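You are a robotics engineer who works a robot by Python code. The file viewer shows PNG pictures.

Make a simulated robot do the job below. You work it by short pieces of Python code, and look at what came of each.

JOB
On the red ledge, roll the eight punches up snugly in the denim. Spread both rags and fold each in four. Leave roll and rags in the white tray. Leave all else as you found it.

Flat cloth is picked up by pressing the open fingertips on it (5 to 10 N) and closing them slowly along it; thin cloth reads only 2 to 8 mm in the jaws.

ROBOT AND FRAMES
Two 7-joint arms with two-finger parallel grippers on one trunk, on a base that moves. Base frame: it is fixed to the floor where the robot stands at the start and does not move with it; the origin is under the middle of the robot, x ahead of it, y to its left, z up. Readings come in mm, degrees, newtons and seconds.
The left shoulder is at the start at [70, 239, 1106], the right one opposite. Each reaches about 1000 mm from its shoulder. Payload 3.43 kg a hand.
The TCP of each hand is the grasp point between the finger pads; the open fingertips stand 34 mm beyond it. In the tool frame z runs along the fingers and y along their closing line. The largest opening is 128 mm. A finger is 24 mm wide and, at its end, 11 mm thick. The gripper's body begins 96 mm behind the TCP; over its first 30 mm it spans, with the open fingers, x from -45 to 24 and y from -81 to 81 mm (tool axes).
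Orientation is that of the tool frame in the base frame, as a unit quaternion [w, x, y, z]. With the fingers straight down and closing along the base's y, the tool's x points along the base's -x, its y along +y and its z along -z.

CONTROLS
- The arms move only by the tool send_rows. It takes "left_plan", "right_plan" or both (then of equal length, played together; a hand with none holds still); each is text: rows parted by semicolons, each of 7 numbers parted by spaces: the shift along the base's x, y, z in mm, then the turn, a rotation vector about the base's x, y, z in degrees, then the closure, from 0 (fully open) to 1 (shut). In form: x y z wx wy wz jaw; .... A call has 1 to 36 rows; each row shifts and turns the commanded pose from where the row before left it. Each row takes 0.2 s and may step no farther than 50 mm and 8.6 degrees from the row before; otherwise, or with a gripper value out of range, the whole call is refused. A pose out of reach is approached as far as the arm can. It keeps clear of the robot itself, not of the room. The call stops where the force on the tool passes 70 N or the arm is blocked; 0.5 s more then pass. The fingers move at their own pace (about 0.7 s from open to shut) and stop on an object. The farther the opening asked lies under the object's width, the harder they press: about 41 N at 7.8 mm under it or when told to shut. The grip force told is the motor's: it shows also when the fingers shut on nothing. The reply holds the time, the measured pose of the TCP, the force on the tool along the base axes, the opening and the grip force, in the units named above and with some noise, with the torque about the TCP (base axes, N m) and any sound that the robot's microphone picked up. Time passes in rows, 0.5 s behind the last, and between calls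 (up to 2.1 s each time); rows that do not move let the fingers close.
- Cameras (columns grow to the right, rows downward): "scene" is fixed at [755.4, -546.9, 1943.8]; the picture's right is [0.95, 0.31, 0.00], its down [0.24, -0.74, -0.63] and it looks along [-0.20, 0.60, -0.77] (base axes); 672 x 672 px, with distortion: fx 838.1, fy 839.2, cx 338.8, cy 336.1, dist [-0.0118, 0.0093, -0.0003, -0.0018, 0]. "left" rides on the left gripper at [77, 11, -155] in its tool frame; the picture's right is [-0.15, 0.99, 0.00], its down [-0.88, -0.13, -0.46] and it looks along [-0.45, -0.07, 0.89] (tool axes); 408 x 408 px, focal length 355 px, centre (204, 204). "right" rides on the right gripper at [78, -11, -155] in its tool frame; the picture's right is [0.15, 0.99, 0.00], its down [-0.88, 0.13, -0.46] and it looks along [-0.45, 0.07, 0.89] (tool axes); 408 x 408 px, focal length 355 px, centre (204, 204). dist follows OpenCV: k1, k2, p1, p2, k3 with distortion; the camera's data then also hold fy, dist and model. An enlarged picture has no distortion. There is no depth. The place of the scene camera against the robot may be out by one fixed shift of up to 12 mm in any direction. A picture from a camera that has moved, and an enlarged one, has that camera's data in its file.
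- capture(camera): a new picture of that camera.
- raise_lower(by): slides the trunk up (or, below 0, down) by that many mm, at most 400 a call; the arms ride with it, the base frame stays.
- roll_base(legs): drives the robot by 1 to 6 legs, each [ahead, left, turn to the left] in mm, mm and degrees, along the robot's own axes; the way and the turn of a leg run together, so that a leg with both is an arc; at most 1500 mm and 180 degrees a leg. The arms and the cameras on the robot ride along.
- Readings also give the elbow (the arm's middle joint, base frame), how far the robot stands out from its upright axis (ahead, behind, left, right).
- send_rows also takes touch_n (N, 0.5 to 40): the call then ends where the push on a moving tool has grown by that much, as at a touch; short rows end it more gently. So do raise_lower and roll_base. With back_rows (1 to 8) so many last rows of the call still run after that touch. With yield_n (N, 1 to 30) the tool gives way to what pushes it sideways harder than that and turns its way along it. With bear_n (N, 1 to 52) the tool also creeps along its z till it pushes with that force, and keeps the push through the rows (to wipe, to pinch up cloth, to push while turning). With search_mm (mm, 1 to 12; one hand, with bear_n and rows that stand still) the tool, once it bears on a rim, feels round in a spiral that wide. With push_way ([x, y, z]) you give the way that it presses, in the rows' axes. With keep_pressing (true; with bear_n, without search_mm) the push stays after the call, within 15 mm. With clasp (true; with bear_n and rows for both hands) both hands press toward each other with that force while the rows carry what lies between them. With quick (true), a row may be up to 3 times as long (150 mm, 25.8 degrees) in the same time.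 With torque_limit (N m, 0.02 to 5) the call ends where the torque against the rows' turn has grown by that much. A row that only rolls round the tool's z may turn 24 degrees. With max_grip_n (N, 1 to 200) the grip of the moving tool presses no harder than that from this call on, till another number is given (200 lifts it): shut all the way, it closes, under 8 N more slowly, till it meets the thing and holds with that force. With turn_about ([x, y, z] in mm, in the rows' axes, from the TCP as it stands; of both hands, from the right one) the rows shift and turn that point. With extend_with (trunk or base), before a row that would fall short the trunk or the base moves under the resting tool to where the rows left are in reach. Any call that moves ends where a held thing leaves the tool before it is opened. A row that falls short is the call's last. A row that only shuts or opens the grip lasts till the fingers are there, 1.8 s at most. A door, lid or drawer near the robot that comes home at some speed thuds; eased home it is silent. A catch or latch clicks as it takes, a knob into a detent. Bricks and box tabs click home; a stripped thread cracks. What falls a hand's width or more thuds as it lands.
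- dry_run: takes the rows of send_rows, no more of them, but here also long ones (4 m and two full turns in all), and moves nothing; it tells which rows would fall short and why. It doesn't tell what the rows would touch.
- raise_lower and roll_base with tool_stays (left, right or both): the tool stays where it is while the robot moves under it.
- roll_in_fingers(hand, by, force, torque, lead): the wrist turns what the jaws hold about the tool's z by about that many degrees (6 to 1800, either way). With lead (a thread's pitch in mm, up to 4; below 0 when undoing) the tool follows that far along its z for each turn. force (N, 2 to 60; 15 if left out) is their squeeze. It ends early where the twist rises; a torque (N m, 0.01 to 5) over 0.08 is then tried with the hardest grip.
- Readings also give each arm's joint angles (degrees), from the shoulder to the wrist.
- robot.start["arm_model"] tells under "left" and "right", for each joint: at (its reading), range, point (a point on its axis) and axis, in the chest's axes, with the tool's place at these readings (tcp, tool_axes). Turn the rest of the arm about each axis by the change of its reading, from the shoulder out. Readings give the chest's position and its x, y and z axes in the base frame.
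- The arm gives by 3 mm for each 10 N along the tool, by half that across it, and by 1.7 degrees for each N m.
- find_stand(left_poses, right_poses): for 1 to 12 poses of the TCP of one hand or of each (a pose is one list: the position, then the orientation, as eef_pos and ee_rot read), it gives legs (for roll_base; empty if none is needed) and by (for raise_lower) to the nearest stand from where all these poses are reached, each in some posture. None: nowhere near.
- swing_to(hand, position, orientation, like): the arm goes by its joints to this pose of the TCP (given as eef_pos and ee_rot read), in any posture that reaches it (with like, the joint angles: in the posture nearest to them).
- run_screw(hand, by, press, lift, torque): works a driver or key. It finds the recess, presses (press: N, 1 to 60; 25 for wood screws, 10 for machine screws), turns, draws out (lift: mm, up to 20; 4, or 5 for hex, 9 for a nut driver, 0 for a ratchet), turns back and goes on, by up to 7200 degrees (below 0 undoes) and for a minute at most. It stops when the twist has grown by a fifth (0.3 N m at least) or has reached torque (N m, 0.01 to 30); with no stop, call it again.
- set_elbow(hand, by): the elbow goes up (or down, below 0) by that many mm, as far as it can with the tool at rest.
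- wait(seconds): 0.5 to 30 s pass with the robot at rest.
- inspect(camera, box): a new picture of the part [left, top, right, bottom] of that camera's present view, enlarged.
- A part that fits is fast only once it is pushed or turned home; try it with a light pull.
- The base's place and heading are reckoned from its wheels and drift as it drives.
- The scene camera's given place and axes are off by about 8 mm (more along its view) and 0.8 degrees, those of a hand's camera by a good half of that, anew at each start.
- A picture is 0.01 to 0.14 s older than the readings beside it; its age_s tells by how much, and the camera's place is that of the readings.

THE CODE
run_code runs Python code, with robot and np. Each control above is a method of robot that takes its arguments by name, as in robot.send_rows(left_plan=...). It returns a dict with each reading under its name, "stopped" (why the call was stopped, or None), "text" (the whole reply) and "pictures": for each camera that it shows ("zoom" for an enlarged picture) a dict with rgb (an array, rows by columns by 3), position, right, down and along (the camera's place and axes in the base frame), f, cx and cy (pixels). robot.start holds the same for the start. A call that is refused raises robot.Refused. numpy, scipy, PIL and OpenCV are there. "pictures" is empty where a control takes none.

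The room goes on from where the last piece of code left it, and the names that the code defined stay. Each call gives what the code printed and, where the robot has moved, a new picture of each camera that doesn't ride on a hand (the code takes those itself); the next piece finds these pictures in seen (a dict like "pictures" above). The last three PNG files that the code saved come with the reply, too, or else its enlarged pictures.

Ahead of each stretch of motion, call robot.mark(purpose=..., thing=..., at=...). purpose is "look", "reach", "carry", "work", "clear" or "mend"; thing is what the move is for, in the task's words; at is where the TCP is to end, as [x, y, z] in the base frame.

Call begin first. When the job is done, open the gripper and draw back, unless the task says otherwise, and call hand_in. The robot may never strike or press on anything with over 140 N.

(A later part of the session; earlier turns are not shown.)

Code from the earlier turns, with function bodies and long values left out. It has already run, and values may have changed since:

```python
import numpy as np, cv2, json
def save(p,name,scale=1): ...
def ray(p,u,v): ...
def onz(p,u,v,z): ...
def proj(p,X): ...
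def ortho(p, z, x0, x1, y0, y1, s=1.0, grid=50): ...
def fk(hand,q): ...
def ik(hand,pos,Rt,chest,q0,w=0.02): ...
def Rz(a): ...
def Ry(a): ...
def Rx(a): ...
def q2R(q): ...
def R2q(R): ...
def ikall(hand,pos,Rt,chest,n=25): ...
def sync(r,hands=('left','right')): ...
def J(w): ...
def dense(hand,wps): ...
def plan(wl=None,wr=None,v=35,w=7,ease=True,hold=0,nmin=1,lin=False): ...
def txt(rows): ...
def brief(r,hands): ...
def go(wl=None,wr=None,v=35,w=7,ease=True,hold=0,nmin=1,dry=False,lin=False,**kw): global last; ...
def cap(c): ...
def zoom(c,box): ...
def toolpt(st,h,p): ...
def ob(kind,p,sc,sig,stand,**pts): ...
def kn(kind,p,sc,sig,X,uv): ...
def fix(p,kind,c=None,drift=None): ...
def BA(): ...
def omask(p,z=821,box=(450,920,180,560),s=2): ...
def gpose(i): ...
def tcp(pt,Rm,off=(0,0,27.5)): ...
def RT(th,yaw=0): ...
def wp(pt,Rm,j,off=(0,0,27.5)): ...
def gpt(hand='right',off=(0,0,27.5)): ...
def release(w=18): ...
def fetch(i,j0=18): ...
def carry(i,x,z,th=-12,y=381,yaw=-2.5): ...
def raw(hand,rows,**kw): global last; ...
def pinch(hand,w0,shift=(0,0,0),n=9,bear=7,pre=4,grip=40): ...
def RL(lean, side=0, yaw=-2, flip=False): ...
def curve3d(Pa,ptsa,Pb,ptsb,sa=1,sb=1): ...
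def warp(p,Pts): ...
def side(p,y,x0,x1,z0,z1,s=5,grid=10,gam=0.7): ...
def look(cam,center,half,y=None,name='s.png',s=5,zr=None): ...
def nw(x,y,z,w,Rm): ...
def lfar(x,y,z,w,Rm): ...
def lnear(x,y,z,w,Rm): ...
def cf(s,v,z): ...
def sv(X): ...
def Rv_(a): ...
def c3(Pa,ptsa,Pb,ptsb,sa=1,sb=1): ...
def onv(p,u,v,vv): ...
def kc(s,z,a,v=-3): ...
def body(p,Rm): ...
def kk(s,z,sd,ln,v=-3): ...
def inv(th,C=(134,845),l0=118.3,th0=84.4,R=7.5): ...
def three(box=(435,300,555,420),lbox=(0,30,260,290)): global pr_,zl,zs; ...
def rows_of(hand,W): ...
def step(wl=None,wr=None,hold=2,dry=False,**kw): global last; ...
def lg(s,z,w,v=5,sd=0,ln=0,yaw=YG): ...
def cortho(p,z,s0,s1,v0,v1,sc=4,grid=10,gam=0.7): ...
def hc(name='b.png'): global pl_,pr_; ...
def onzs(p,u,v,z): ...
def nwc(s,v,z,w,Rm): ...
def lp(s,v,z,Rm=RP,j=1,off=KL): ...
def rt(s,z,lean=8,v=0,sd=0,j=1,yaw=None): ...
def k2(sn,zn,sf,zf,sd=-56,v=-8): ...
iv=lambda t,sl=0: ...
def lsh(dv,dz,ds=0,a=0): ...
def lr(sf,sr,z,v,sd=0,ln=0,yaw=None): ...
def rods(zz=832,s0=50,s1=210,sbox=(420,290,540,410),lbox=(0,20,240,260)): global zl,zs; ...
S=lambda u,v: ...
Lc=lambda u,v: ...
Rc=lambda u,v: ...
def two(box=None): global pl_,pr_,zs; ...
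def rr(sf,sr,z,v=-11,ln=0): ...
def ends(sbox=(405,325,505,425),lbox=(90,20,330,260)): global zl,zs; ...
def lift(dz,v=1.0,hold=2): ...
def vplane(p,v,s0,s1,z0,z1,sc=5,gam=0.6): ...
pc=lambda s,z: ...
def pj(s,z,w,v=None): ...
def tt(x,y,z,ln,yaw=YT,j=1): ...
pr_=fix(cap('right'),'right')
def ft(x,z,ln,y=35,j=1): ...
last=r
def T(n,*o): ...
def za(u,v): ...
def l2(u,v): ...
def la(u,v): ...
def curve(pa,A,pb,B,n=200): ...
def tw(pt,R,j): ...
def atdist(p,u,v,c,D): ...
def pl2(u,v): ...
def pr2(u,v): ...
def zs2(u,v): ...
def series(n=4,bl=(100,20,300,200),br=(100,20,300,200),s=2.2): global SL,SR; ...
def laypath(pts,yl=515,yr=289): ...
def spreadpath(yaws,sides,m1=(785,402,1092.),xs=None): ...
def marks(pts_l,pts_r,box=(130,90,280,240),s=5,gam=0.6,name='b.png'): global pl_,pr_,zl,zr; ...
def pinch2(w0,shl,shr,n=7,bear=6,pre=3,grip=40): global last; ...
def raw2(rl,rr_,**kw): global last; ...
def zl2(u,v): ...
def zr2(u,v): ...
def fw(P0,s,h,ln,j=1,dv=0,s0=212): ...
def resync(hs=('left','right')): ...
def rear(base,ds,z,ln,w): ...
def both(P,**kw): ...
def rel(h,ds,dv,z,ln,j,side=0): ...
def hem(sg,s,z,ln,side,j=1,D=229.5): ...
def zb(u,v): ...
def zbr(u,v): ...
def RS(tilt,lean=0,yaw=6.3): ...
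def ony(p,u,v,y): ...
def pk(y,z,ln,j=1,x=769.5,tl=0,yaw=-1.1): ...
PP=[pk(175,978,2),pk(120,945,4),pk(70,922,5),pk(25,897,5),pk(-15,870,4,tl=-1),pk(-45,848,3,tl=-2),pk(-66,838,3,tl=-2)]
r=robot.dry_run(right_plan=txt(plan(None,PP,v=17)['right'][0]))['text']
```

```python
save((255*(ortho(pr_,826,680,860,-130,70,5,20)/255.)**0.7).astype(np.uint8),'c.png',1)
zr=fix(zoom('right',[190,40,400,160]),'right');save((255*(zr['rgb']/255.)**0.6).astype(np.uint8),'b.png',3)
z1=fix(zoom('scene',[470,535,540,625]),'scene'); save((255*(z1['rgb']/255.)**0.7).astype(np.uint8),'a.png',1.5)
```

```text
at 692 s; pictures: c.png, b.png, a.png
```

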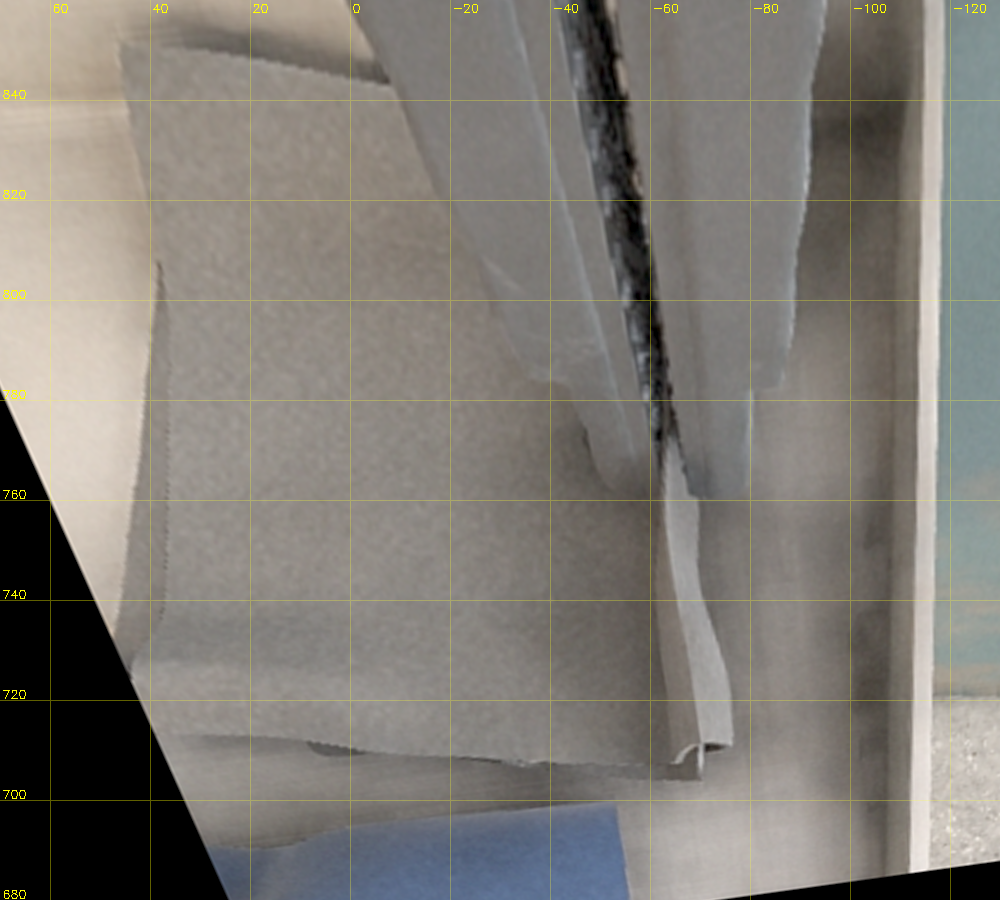

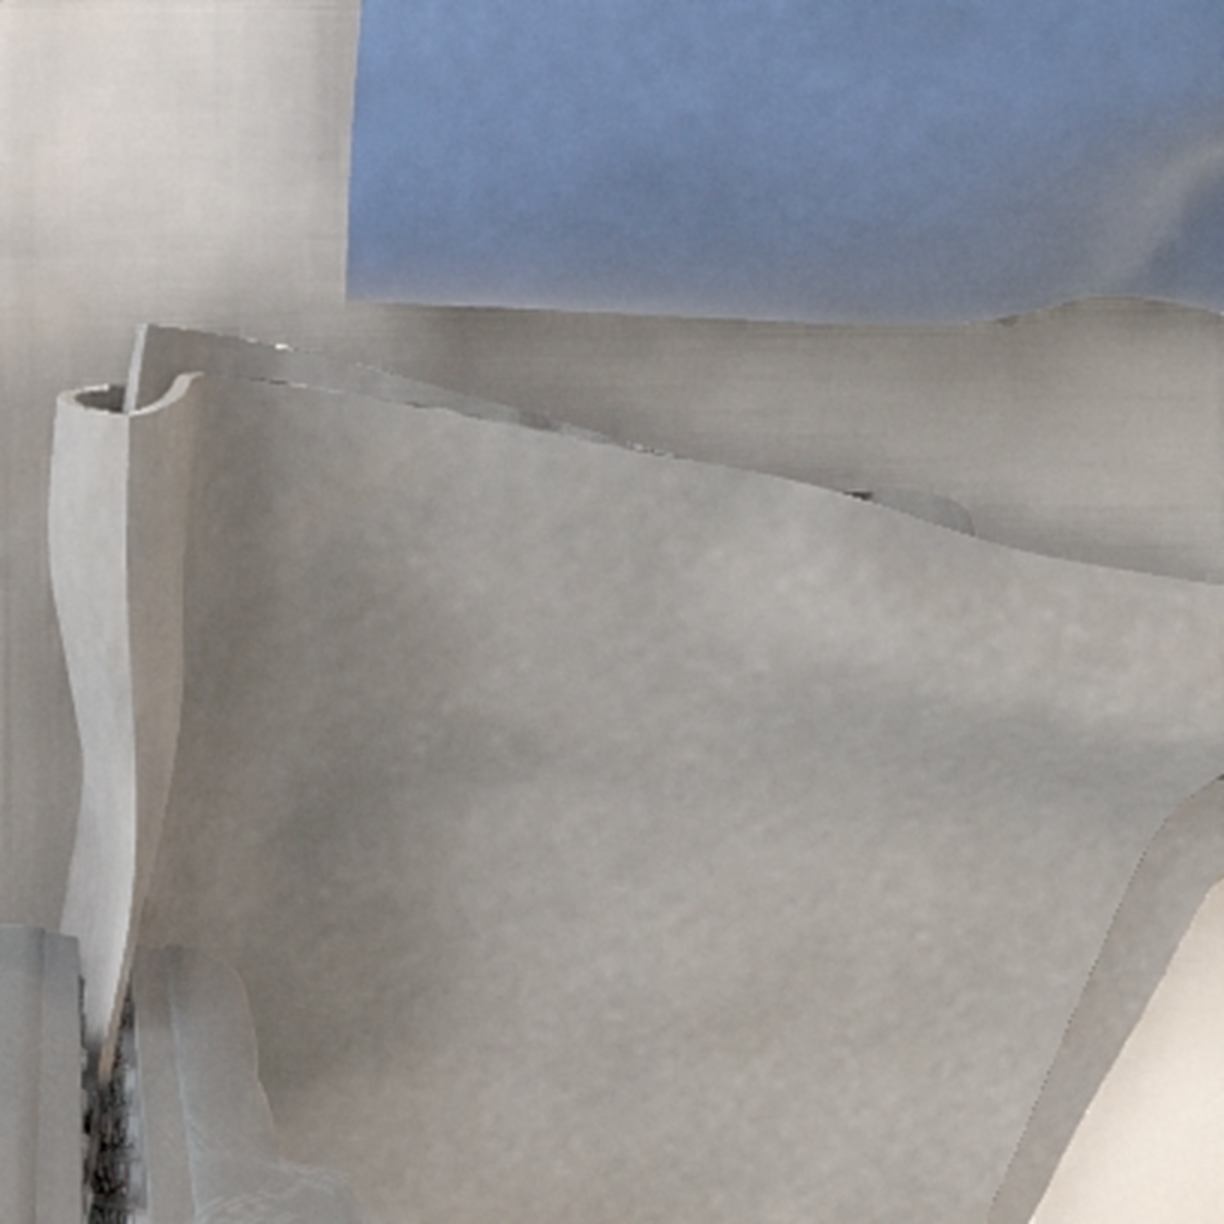

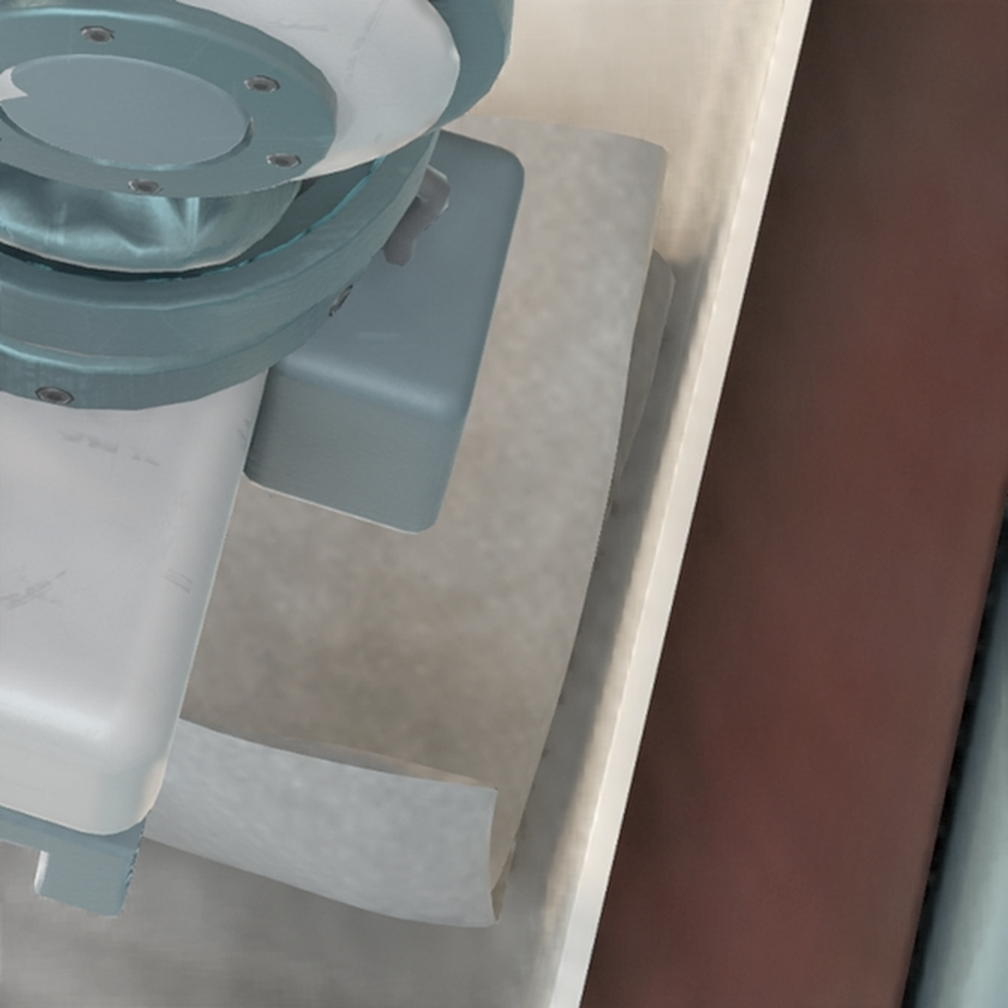

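```python
robot.mark(purpose='mend',thing='grey rag (tucked corner)',at=[772,225,985])
PB=[pk(-48,865,3,tl=-1),pk(-5,915,2),pk(50,970,1),pk(140,992,0),pk(205,985,0),pk(228,952,0)]
go(wr=PB,v=[12,18,22,26,22,14],hold=2)
two([430,330,590,490])
```

```text
t=697.8 stopped=None
 right pos [774.  227.7 985.5] err [ 0.8 -0.3 -0.5] [-0.  -0.3  0.5] F [0.4, -0.5, 0.0] T [0.08, 0.08, 0.02] w 3.1 g 27.5 q [ 103   35  -93   78  -81   95 -136] el [502.0, 21.0, 1186.0]
 right joints allow a turn about the tool's z of: [310.0, -30.0]
at 699 s; pictures: scene, b.png, a.png
```

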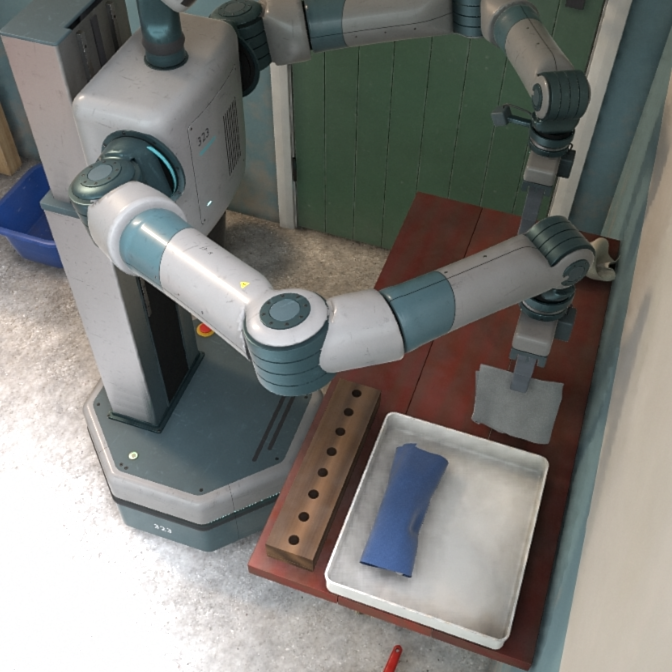

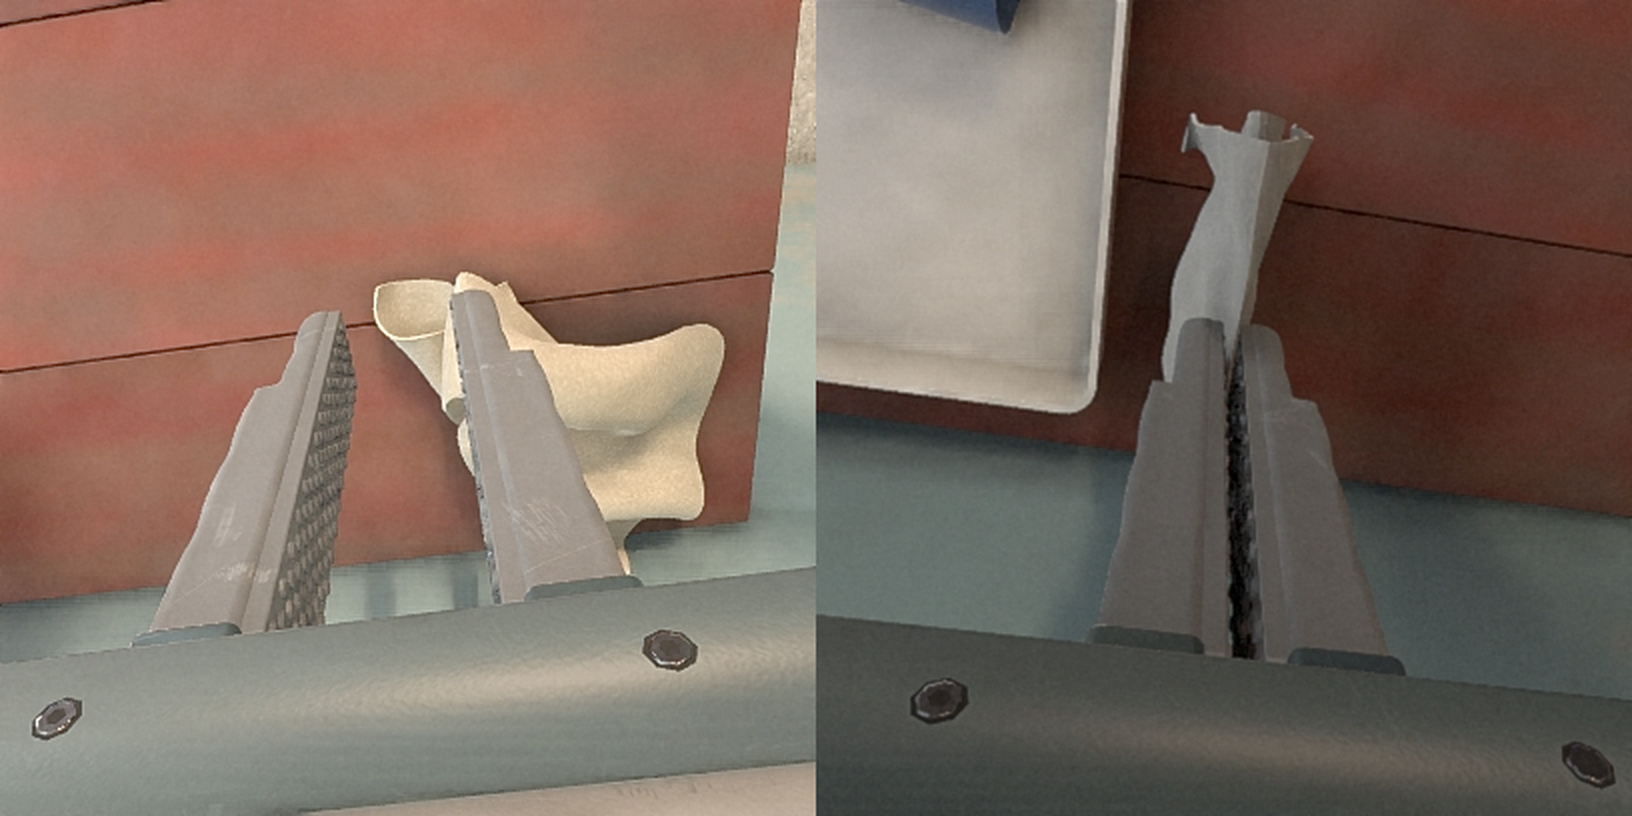

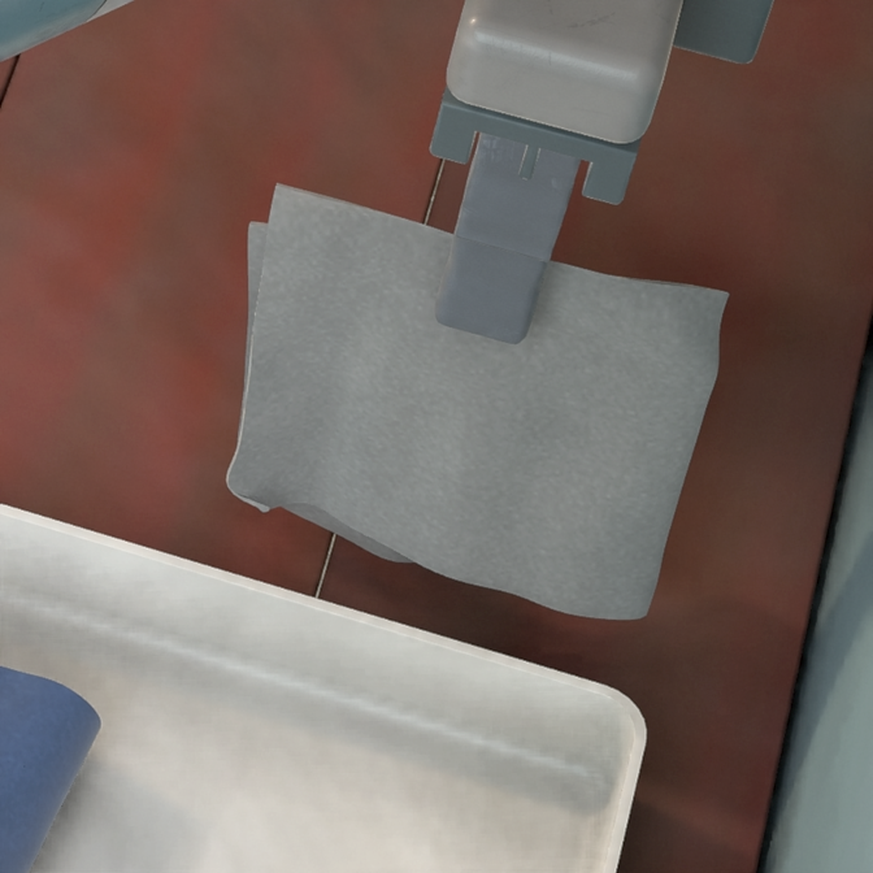

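```python
robot.mark(purpose='carry',thing='grey rag (folded in four)',at=[767,-69,872])
go(wr=[pk(214,936,1),pk(190,930,3),pk(160,915,6),pk(125,893,9),pk(96,876,10)],v=10,hold=1)
two([430,380,590,540])
```

```text
t=702.5 stopped=None
 right pos [770.6  89.4 909.5] err [ 0.1 -0.7  0. ] [-0.5 -0.2  0.3] F [0.6, -0.8, 0.2] T [0.12, 0.09, 0.04] w 3.1 g 26.9 q [  95   49  -92   74  -79   88 -154] el [446.0, -63.0, 1131.0]
 right joints allow a turn about the tool's z of: [330.0, -10.0]
at 703 s; pictures: scene, b.png, a.png
```

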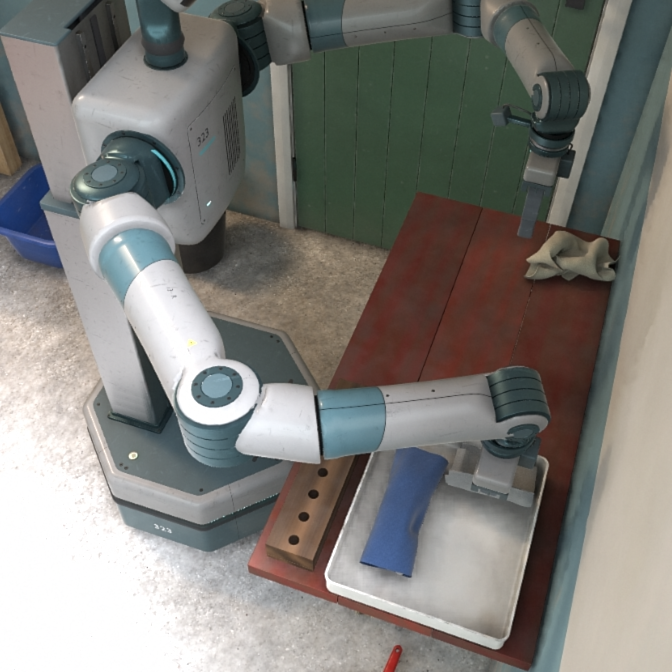

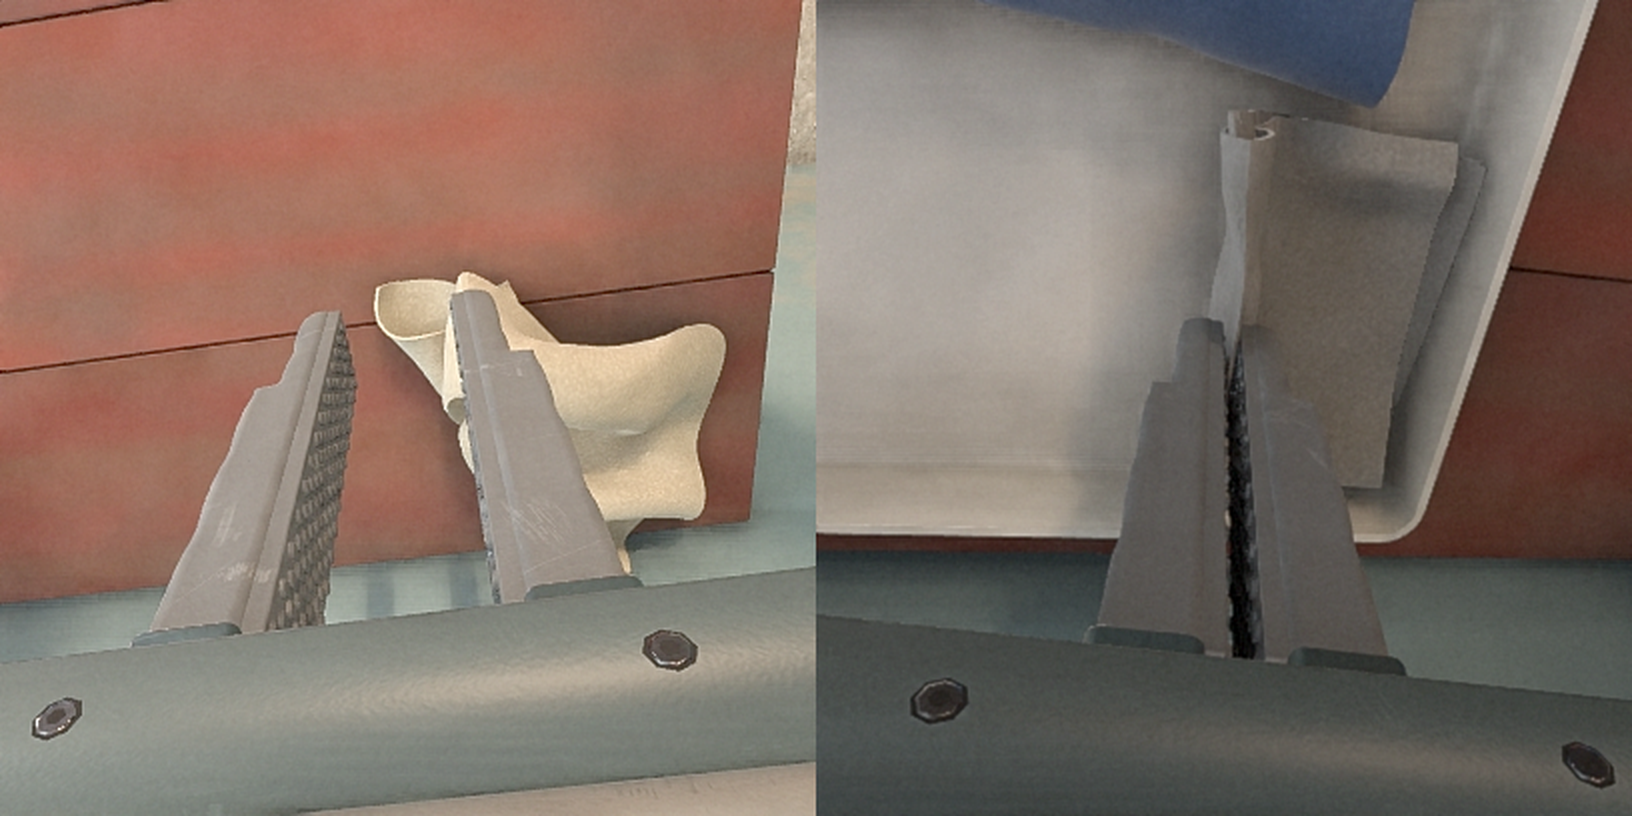

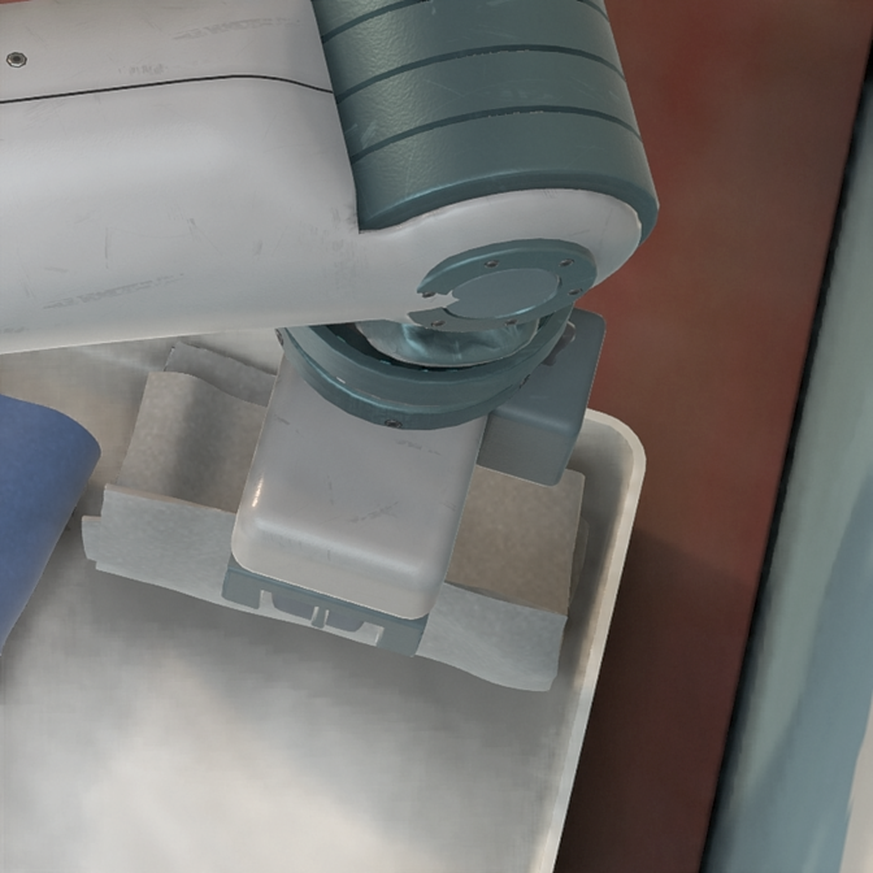

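```python
go(wr=[pk(60,858,7,x=771),pk(10,846,5,x=771),pk(-40,840,3,tl=-2,x=771),pk(-66,838,3,tl=-2,x=771)],v=14,hold=1)
two([400,480,570,650])
zr=fix(zoom('right',[200,35,408,165]),'right');save((255*(zr['rgb']/255.)**0.6).astype(np.uint8),'c.png',3)
```

```text
t=705.8 stopped=None
 right pos [767.4 -68.6 871.5] err [-0.5 -0.8 -0.4] [-0.  -0.3  0.4] F [0.4, 0.0, 0.2] T [0.03, 0.08, 0.02] w 3.1 g 26.9 q [  93   54  -95   62  -85   86 -172] el [415.0, -93.0, 1118.0]
 right joints allow a turn about the tool's z of: [340.0, 0.0]
at 706 s; pictures: scene, b.png, a.png, c.png
```

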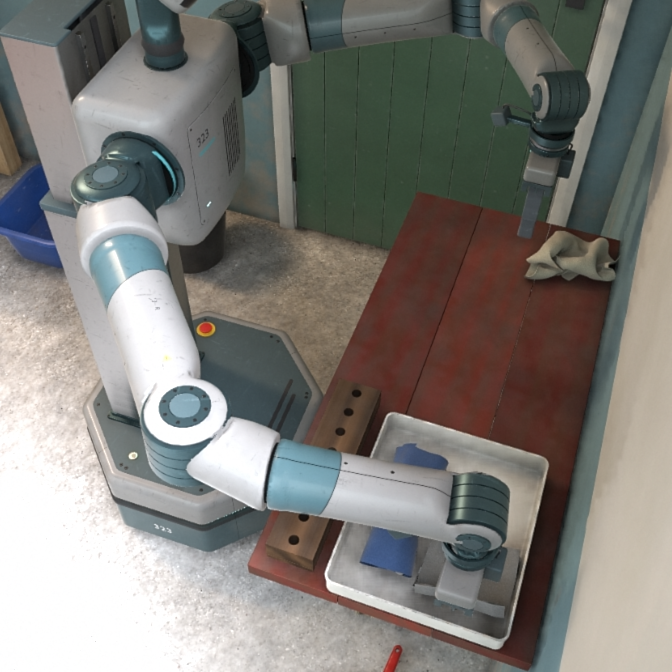

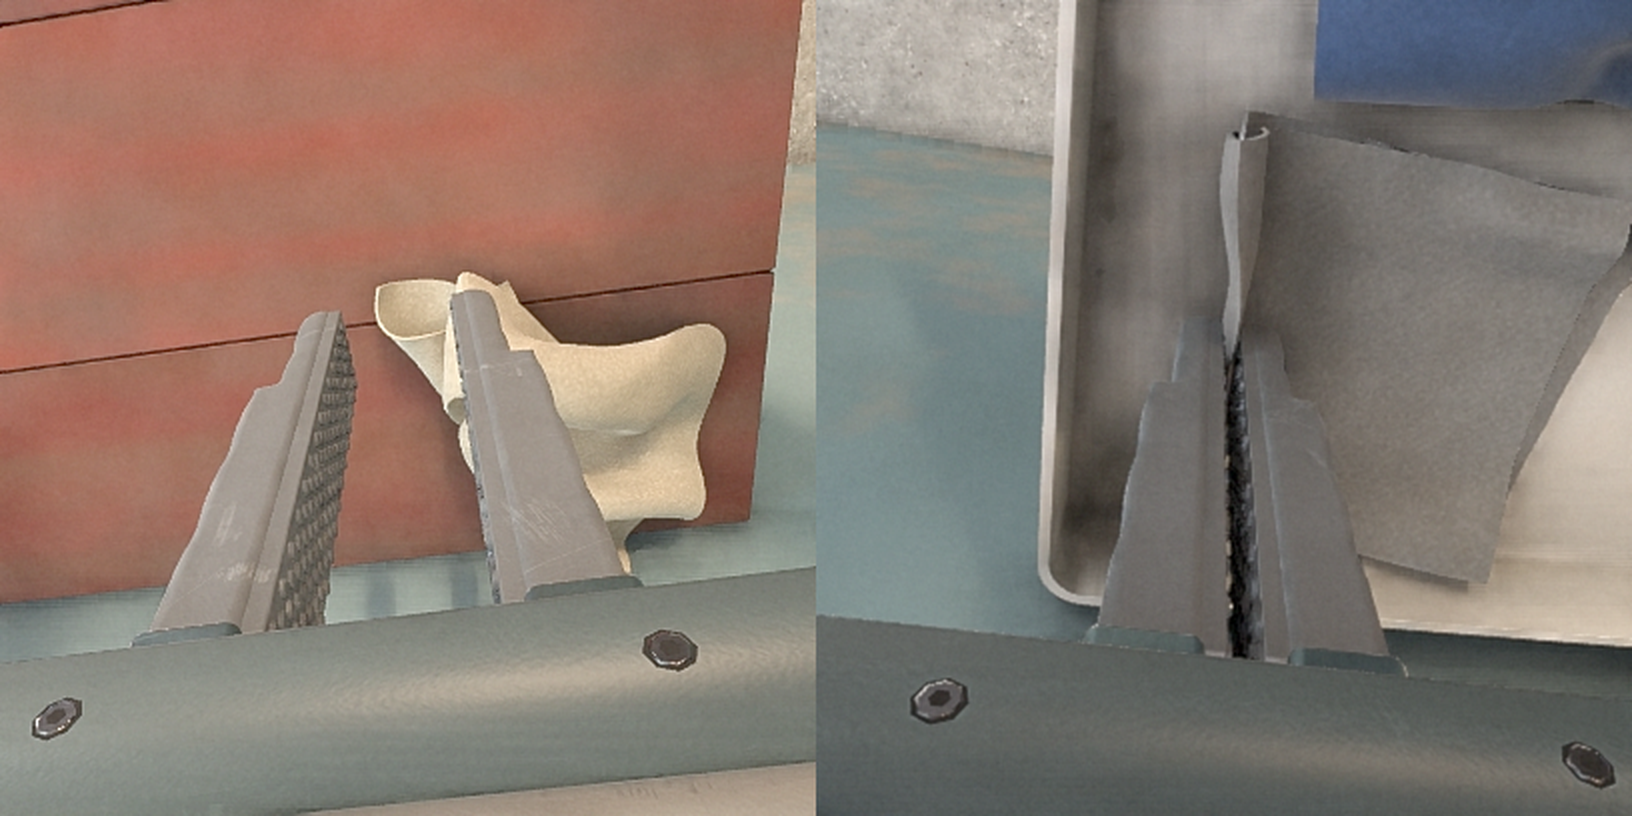

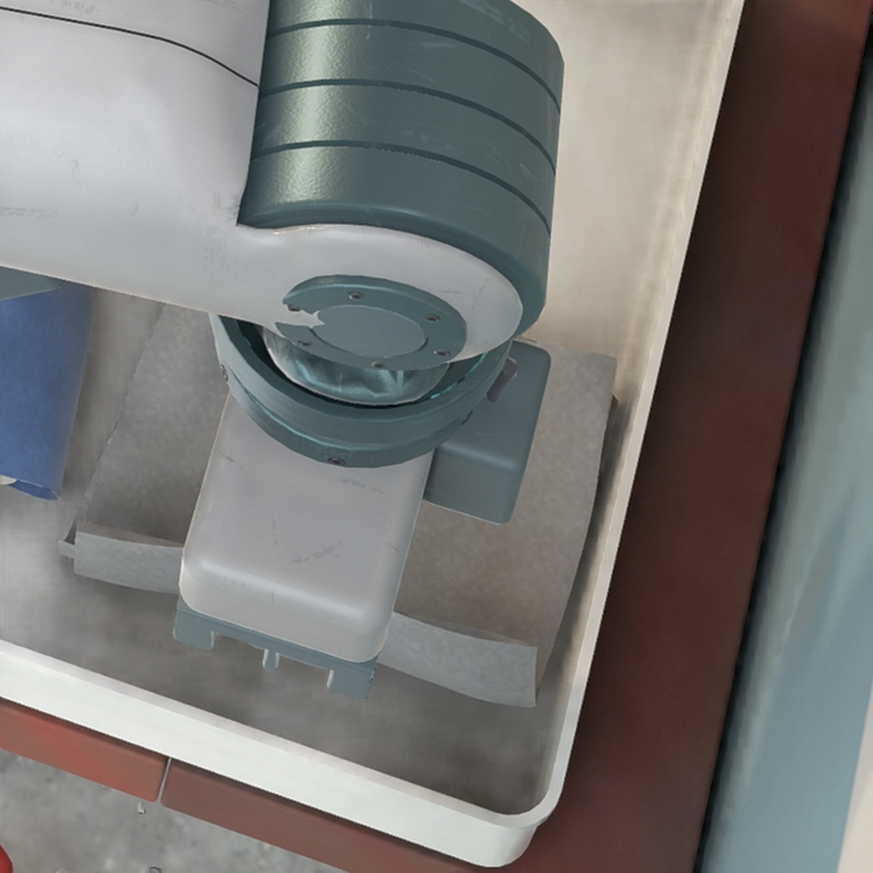

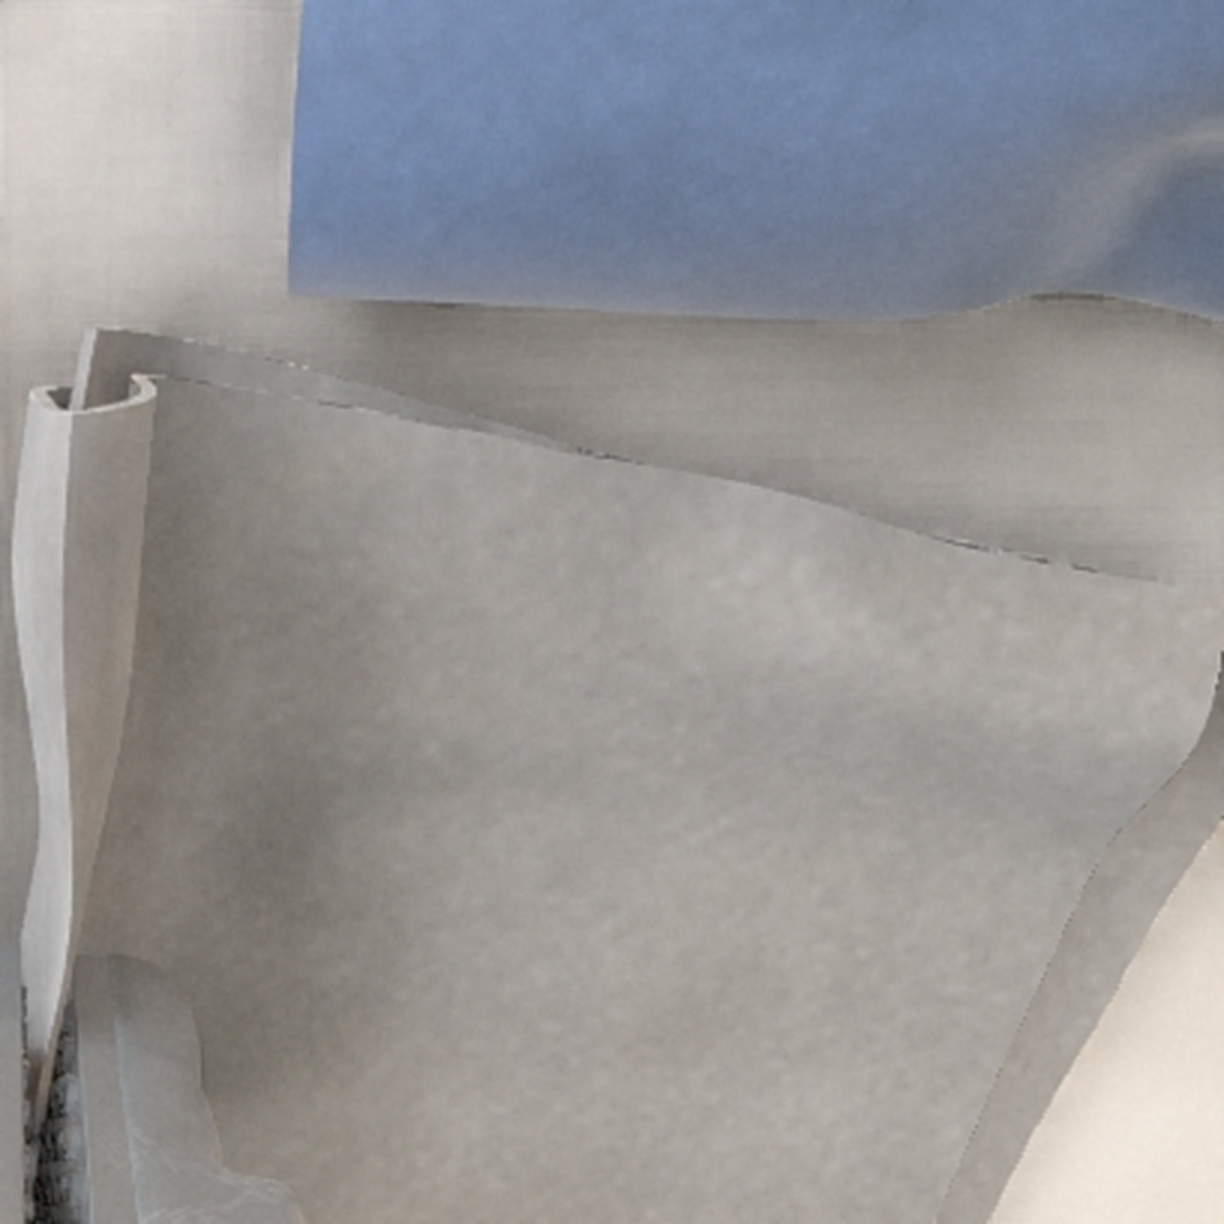

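```python
robot.mark(purpose='clear',thing='grey rag (folded in four)',at=[767,-70,935])
PP=[pk(-71,838,2,J(14),tl=-2,x=771,yaw=-2),pk(-75,841,1,J(18),tl=-2,x=771,yaw=-3),pk(-79,858,0,J(18),tl=-2,x=771,yaw=-4),pk(-80,885,0,J(18),tl=-2,x=771,yaw=-6),pk(-60,915,0,J(22),tl=-2,x=765,yaw=-14)]
r=robot.dry_run(right_plan=txt(plan(None,PP,v=[3,3,8,14,20])['right'][0]))['text'];print(r)
if 'every row' in r:
    go(wr=PP,v=[3,3,8,14,20])
    two([400,480,570,650])
```

```text
every row is in reach
t=708.8 stopped=None
 right pos [761.9 -60.5 948.4] err [-0.1 -0.8 -0.6] [-0.2 -0.4  0.4] F [0.0, -0.3, 0.2] T [0.06, 0.01, -0.02] w 21.1 g 0.0 q [ 100   54  -95   66  -87   93 -155] el [413.0, -92.0, 1152.0]
 right joints allow a turn about the tool's z of: [330.0, -10.0]
at 709 s; pictures: scene, b.png, a.png
```

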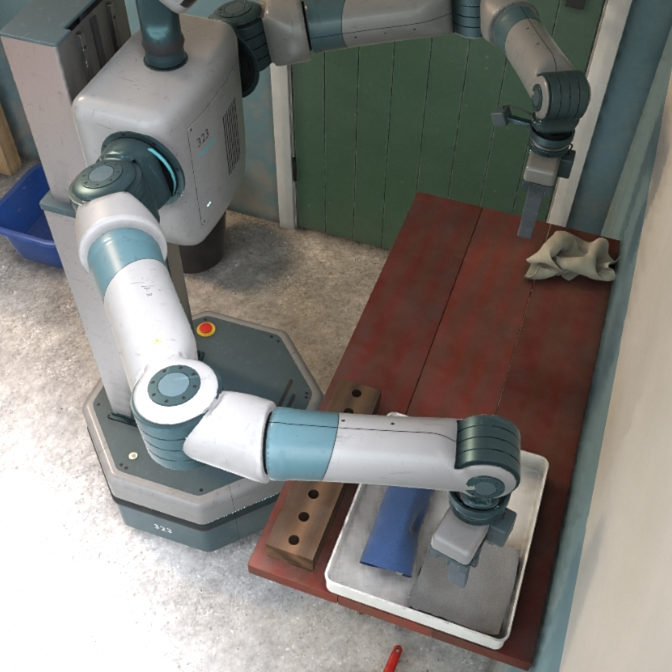

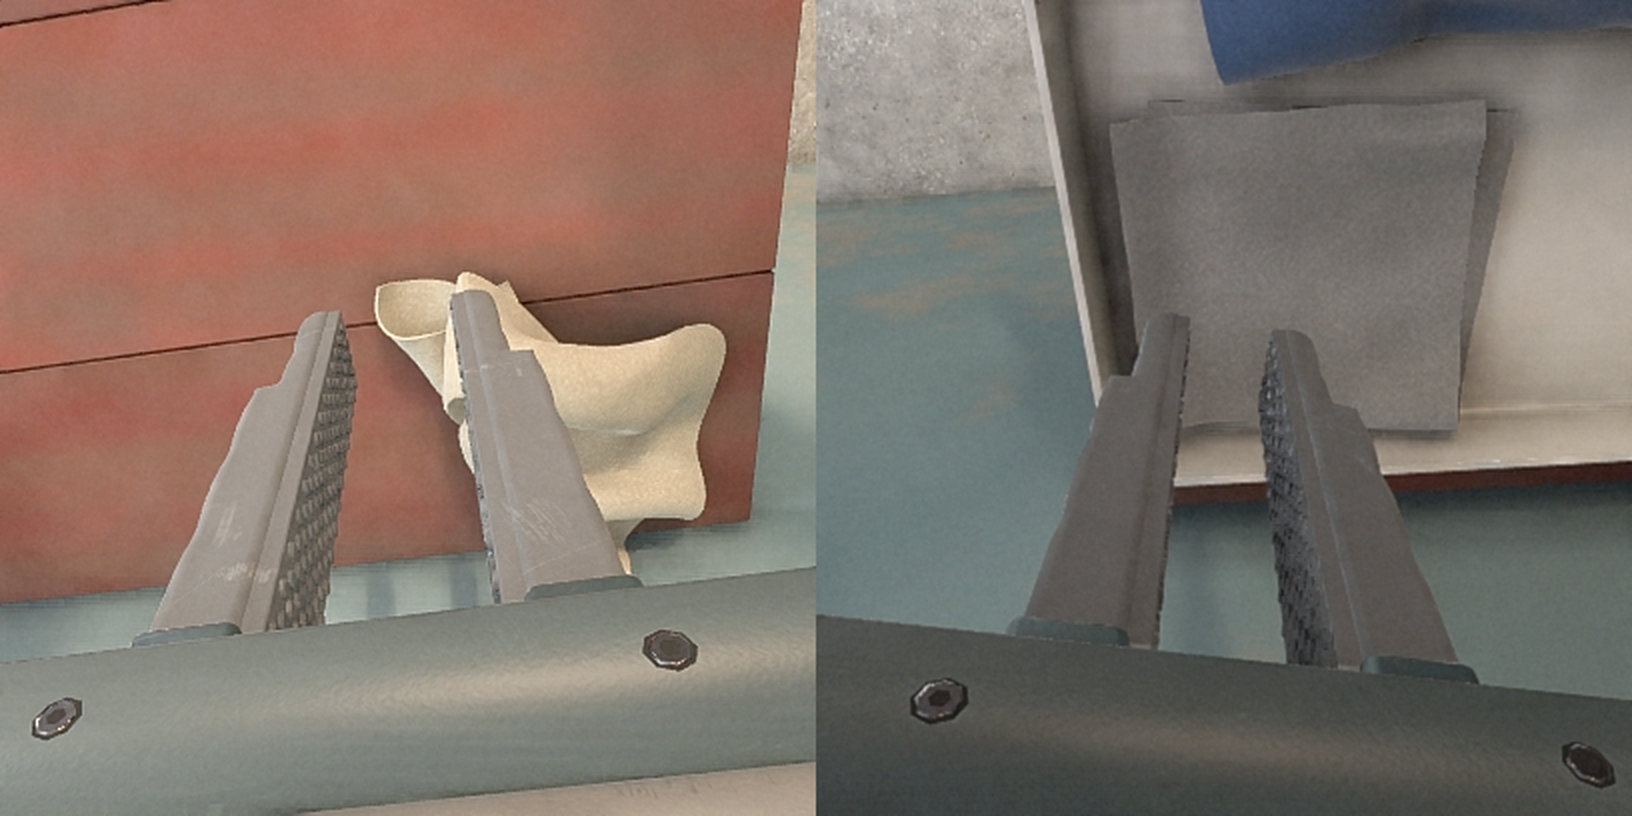

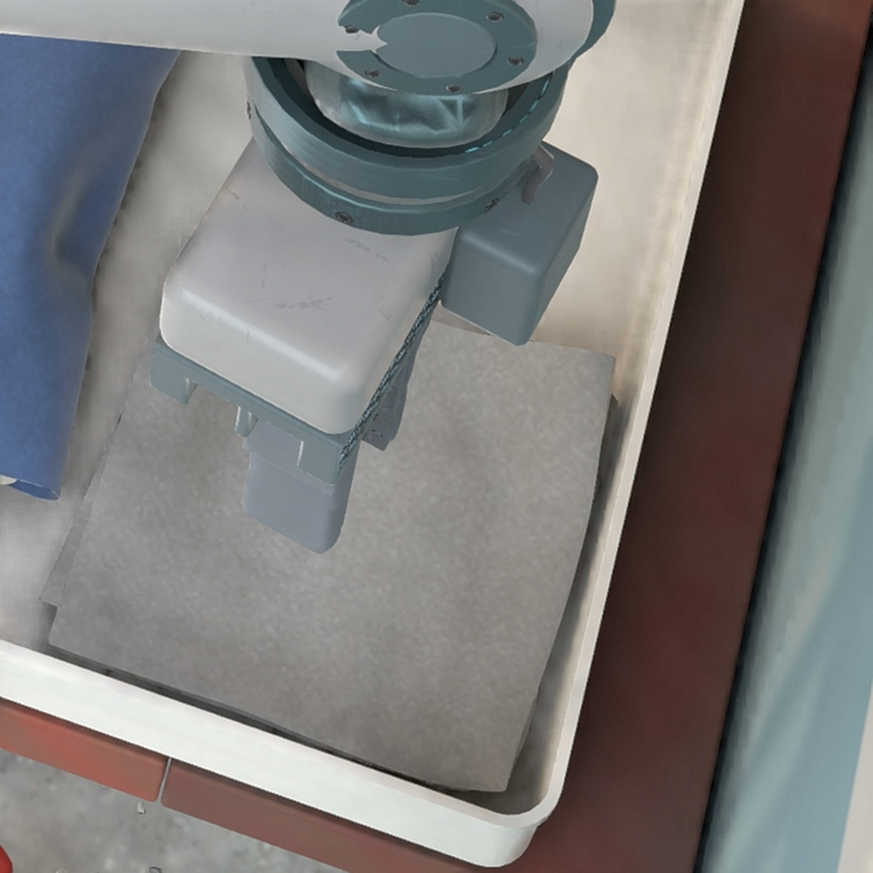

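```python
zl=fix(zoom('left',[175,120,255,200]),'left');save((255*(zl['rgb']/255.)**1.6).astype(np.uint8),'b.png',2.2)
zK=fix(zoom('scene',[515,245,563,293]),'scene');save((255*(zK['rgb']/255.)**0.9).astype(np.uint8),'a.png',1.3)
save((255*(ortho(pr_,828,680,860,-130,70,4,20)/255.)**0.7).astype(np.uint8),'c.png',1)
```

```text
at 709 s; pictures: b.png, a.png, c.png
```

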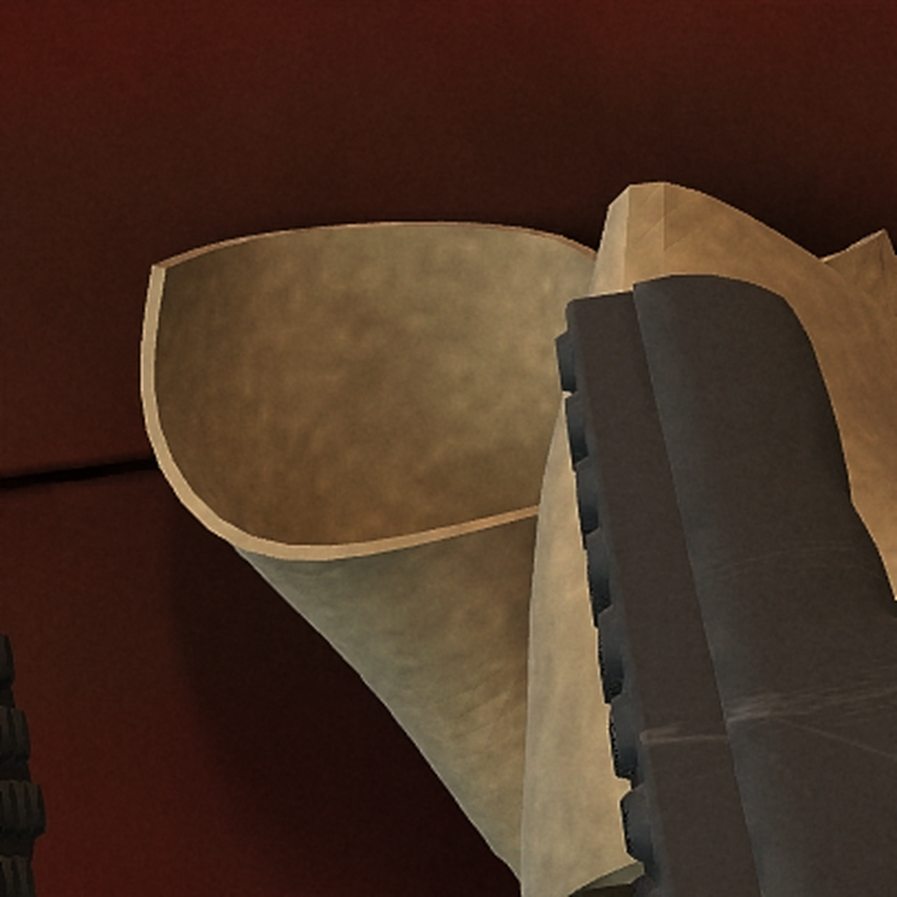

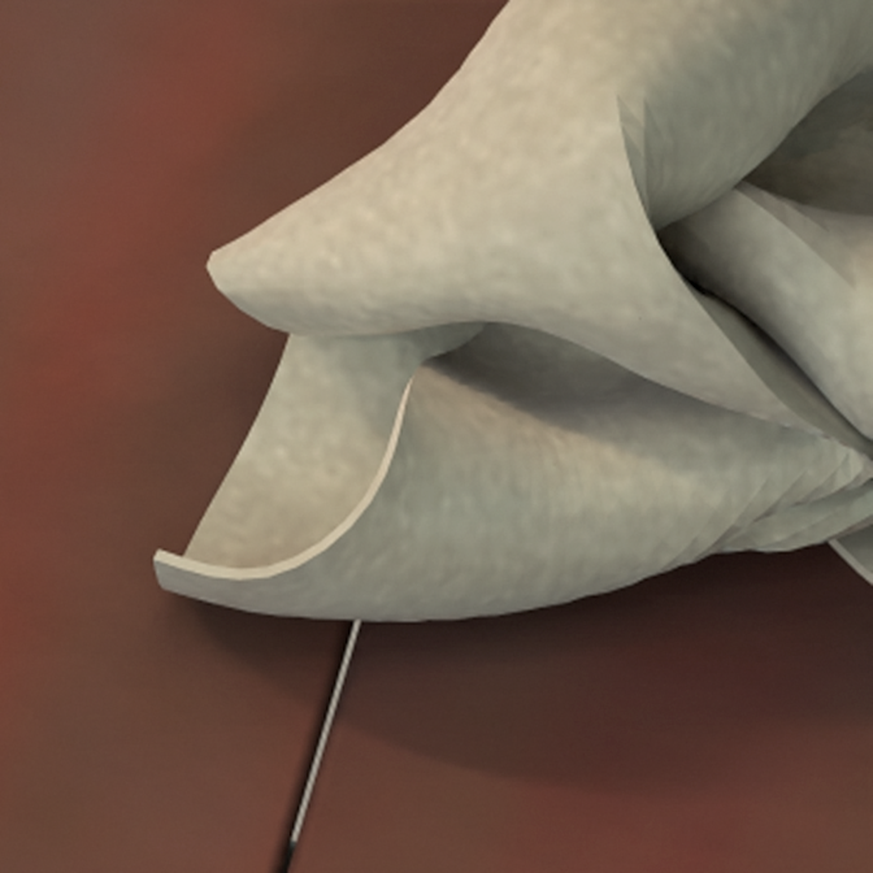

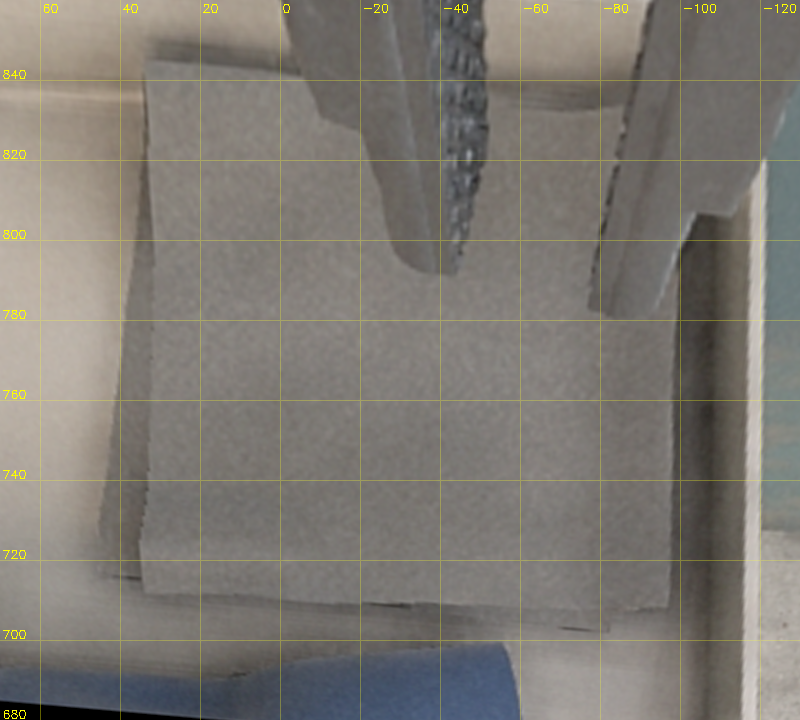

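```python
def zk(u,v): return (zK,u/1.3,v/1.3)
def zl3(u,v): return (zl,u/2.2,v/2.2)
K1=T('K1',zk(156,553),zl3(158,266))
ea=curve(zk,[(156,553),(200,570),(250,572),(300,558),(350,520),(385,460),(410,385)],zl3,[(158,266),(147,350),(150,420),(180,490),(240,543),(320,553),(430,535),(538,512),(640,490)])
eb=curve(zl3,[(158,266),(220,242),(300,227),(400,223),(500,228),(595,255)],zk,[(156,553),(160,588),(175,580),(190,548),(230,460),(265,395),(290,335),(300,300)])
save((255*(ortho(pr_,828,680,860,-130,70,4,20)/255.)**0.7).astype(np.uint8),'c.png',1) if 0 else None
```

```text
K1 [737.8 565.4 834.3] [1.0, 1.0]
   [739. 564. 836.] [0.0, 0.0]
   [743. 563. 836.] [0.1, 0.1]
   [748. 563. 838.] [0.0, 0.0]
   [753. 564. 840.] [0.0, 0.0]
   [756. 568. 843.] [0.0, 0.0]
   [758. 578. 843.] [0.0, 0.0]
   [759. 593. 839.] [0.0, 0.0]
len 46.93340656030088
   [738. 565. 833.] [0.9, 0.9]
   [738. 570. 828.] [0.7, 0.7]
   [739. 576. 822.] [0.0, 0.0]
   [741. 583. 817.] [0.0, 0.0]
   [742. 591. 819.] [0.0, 0.0]
   [744. 598. 824.] [0.0, 0.0]
len 41.20694014692595
at 709 s; pictures: none, as the robot has not moved
```

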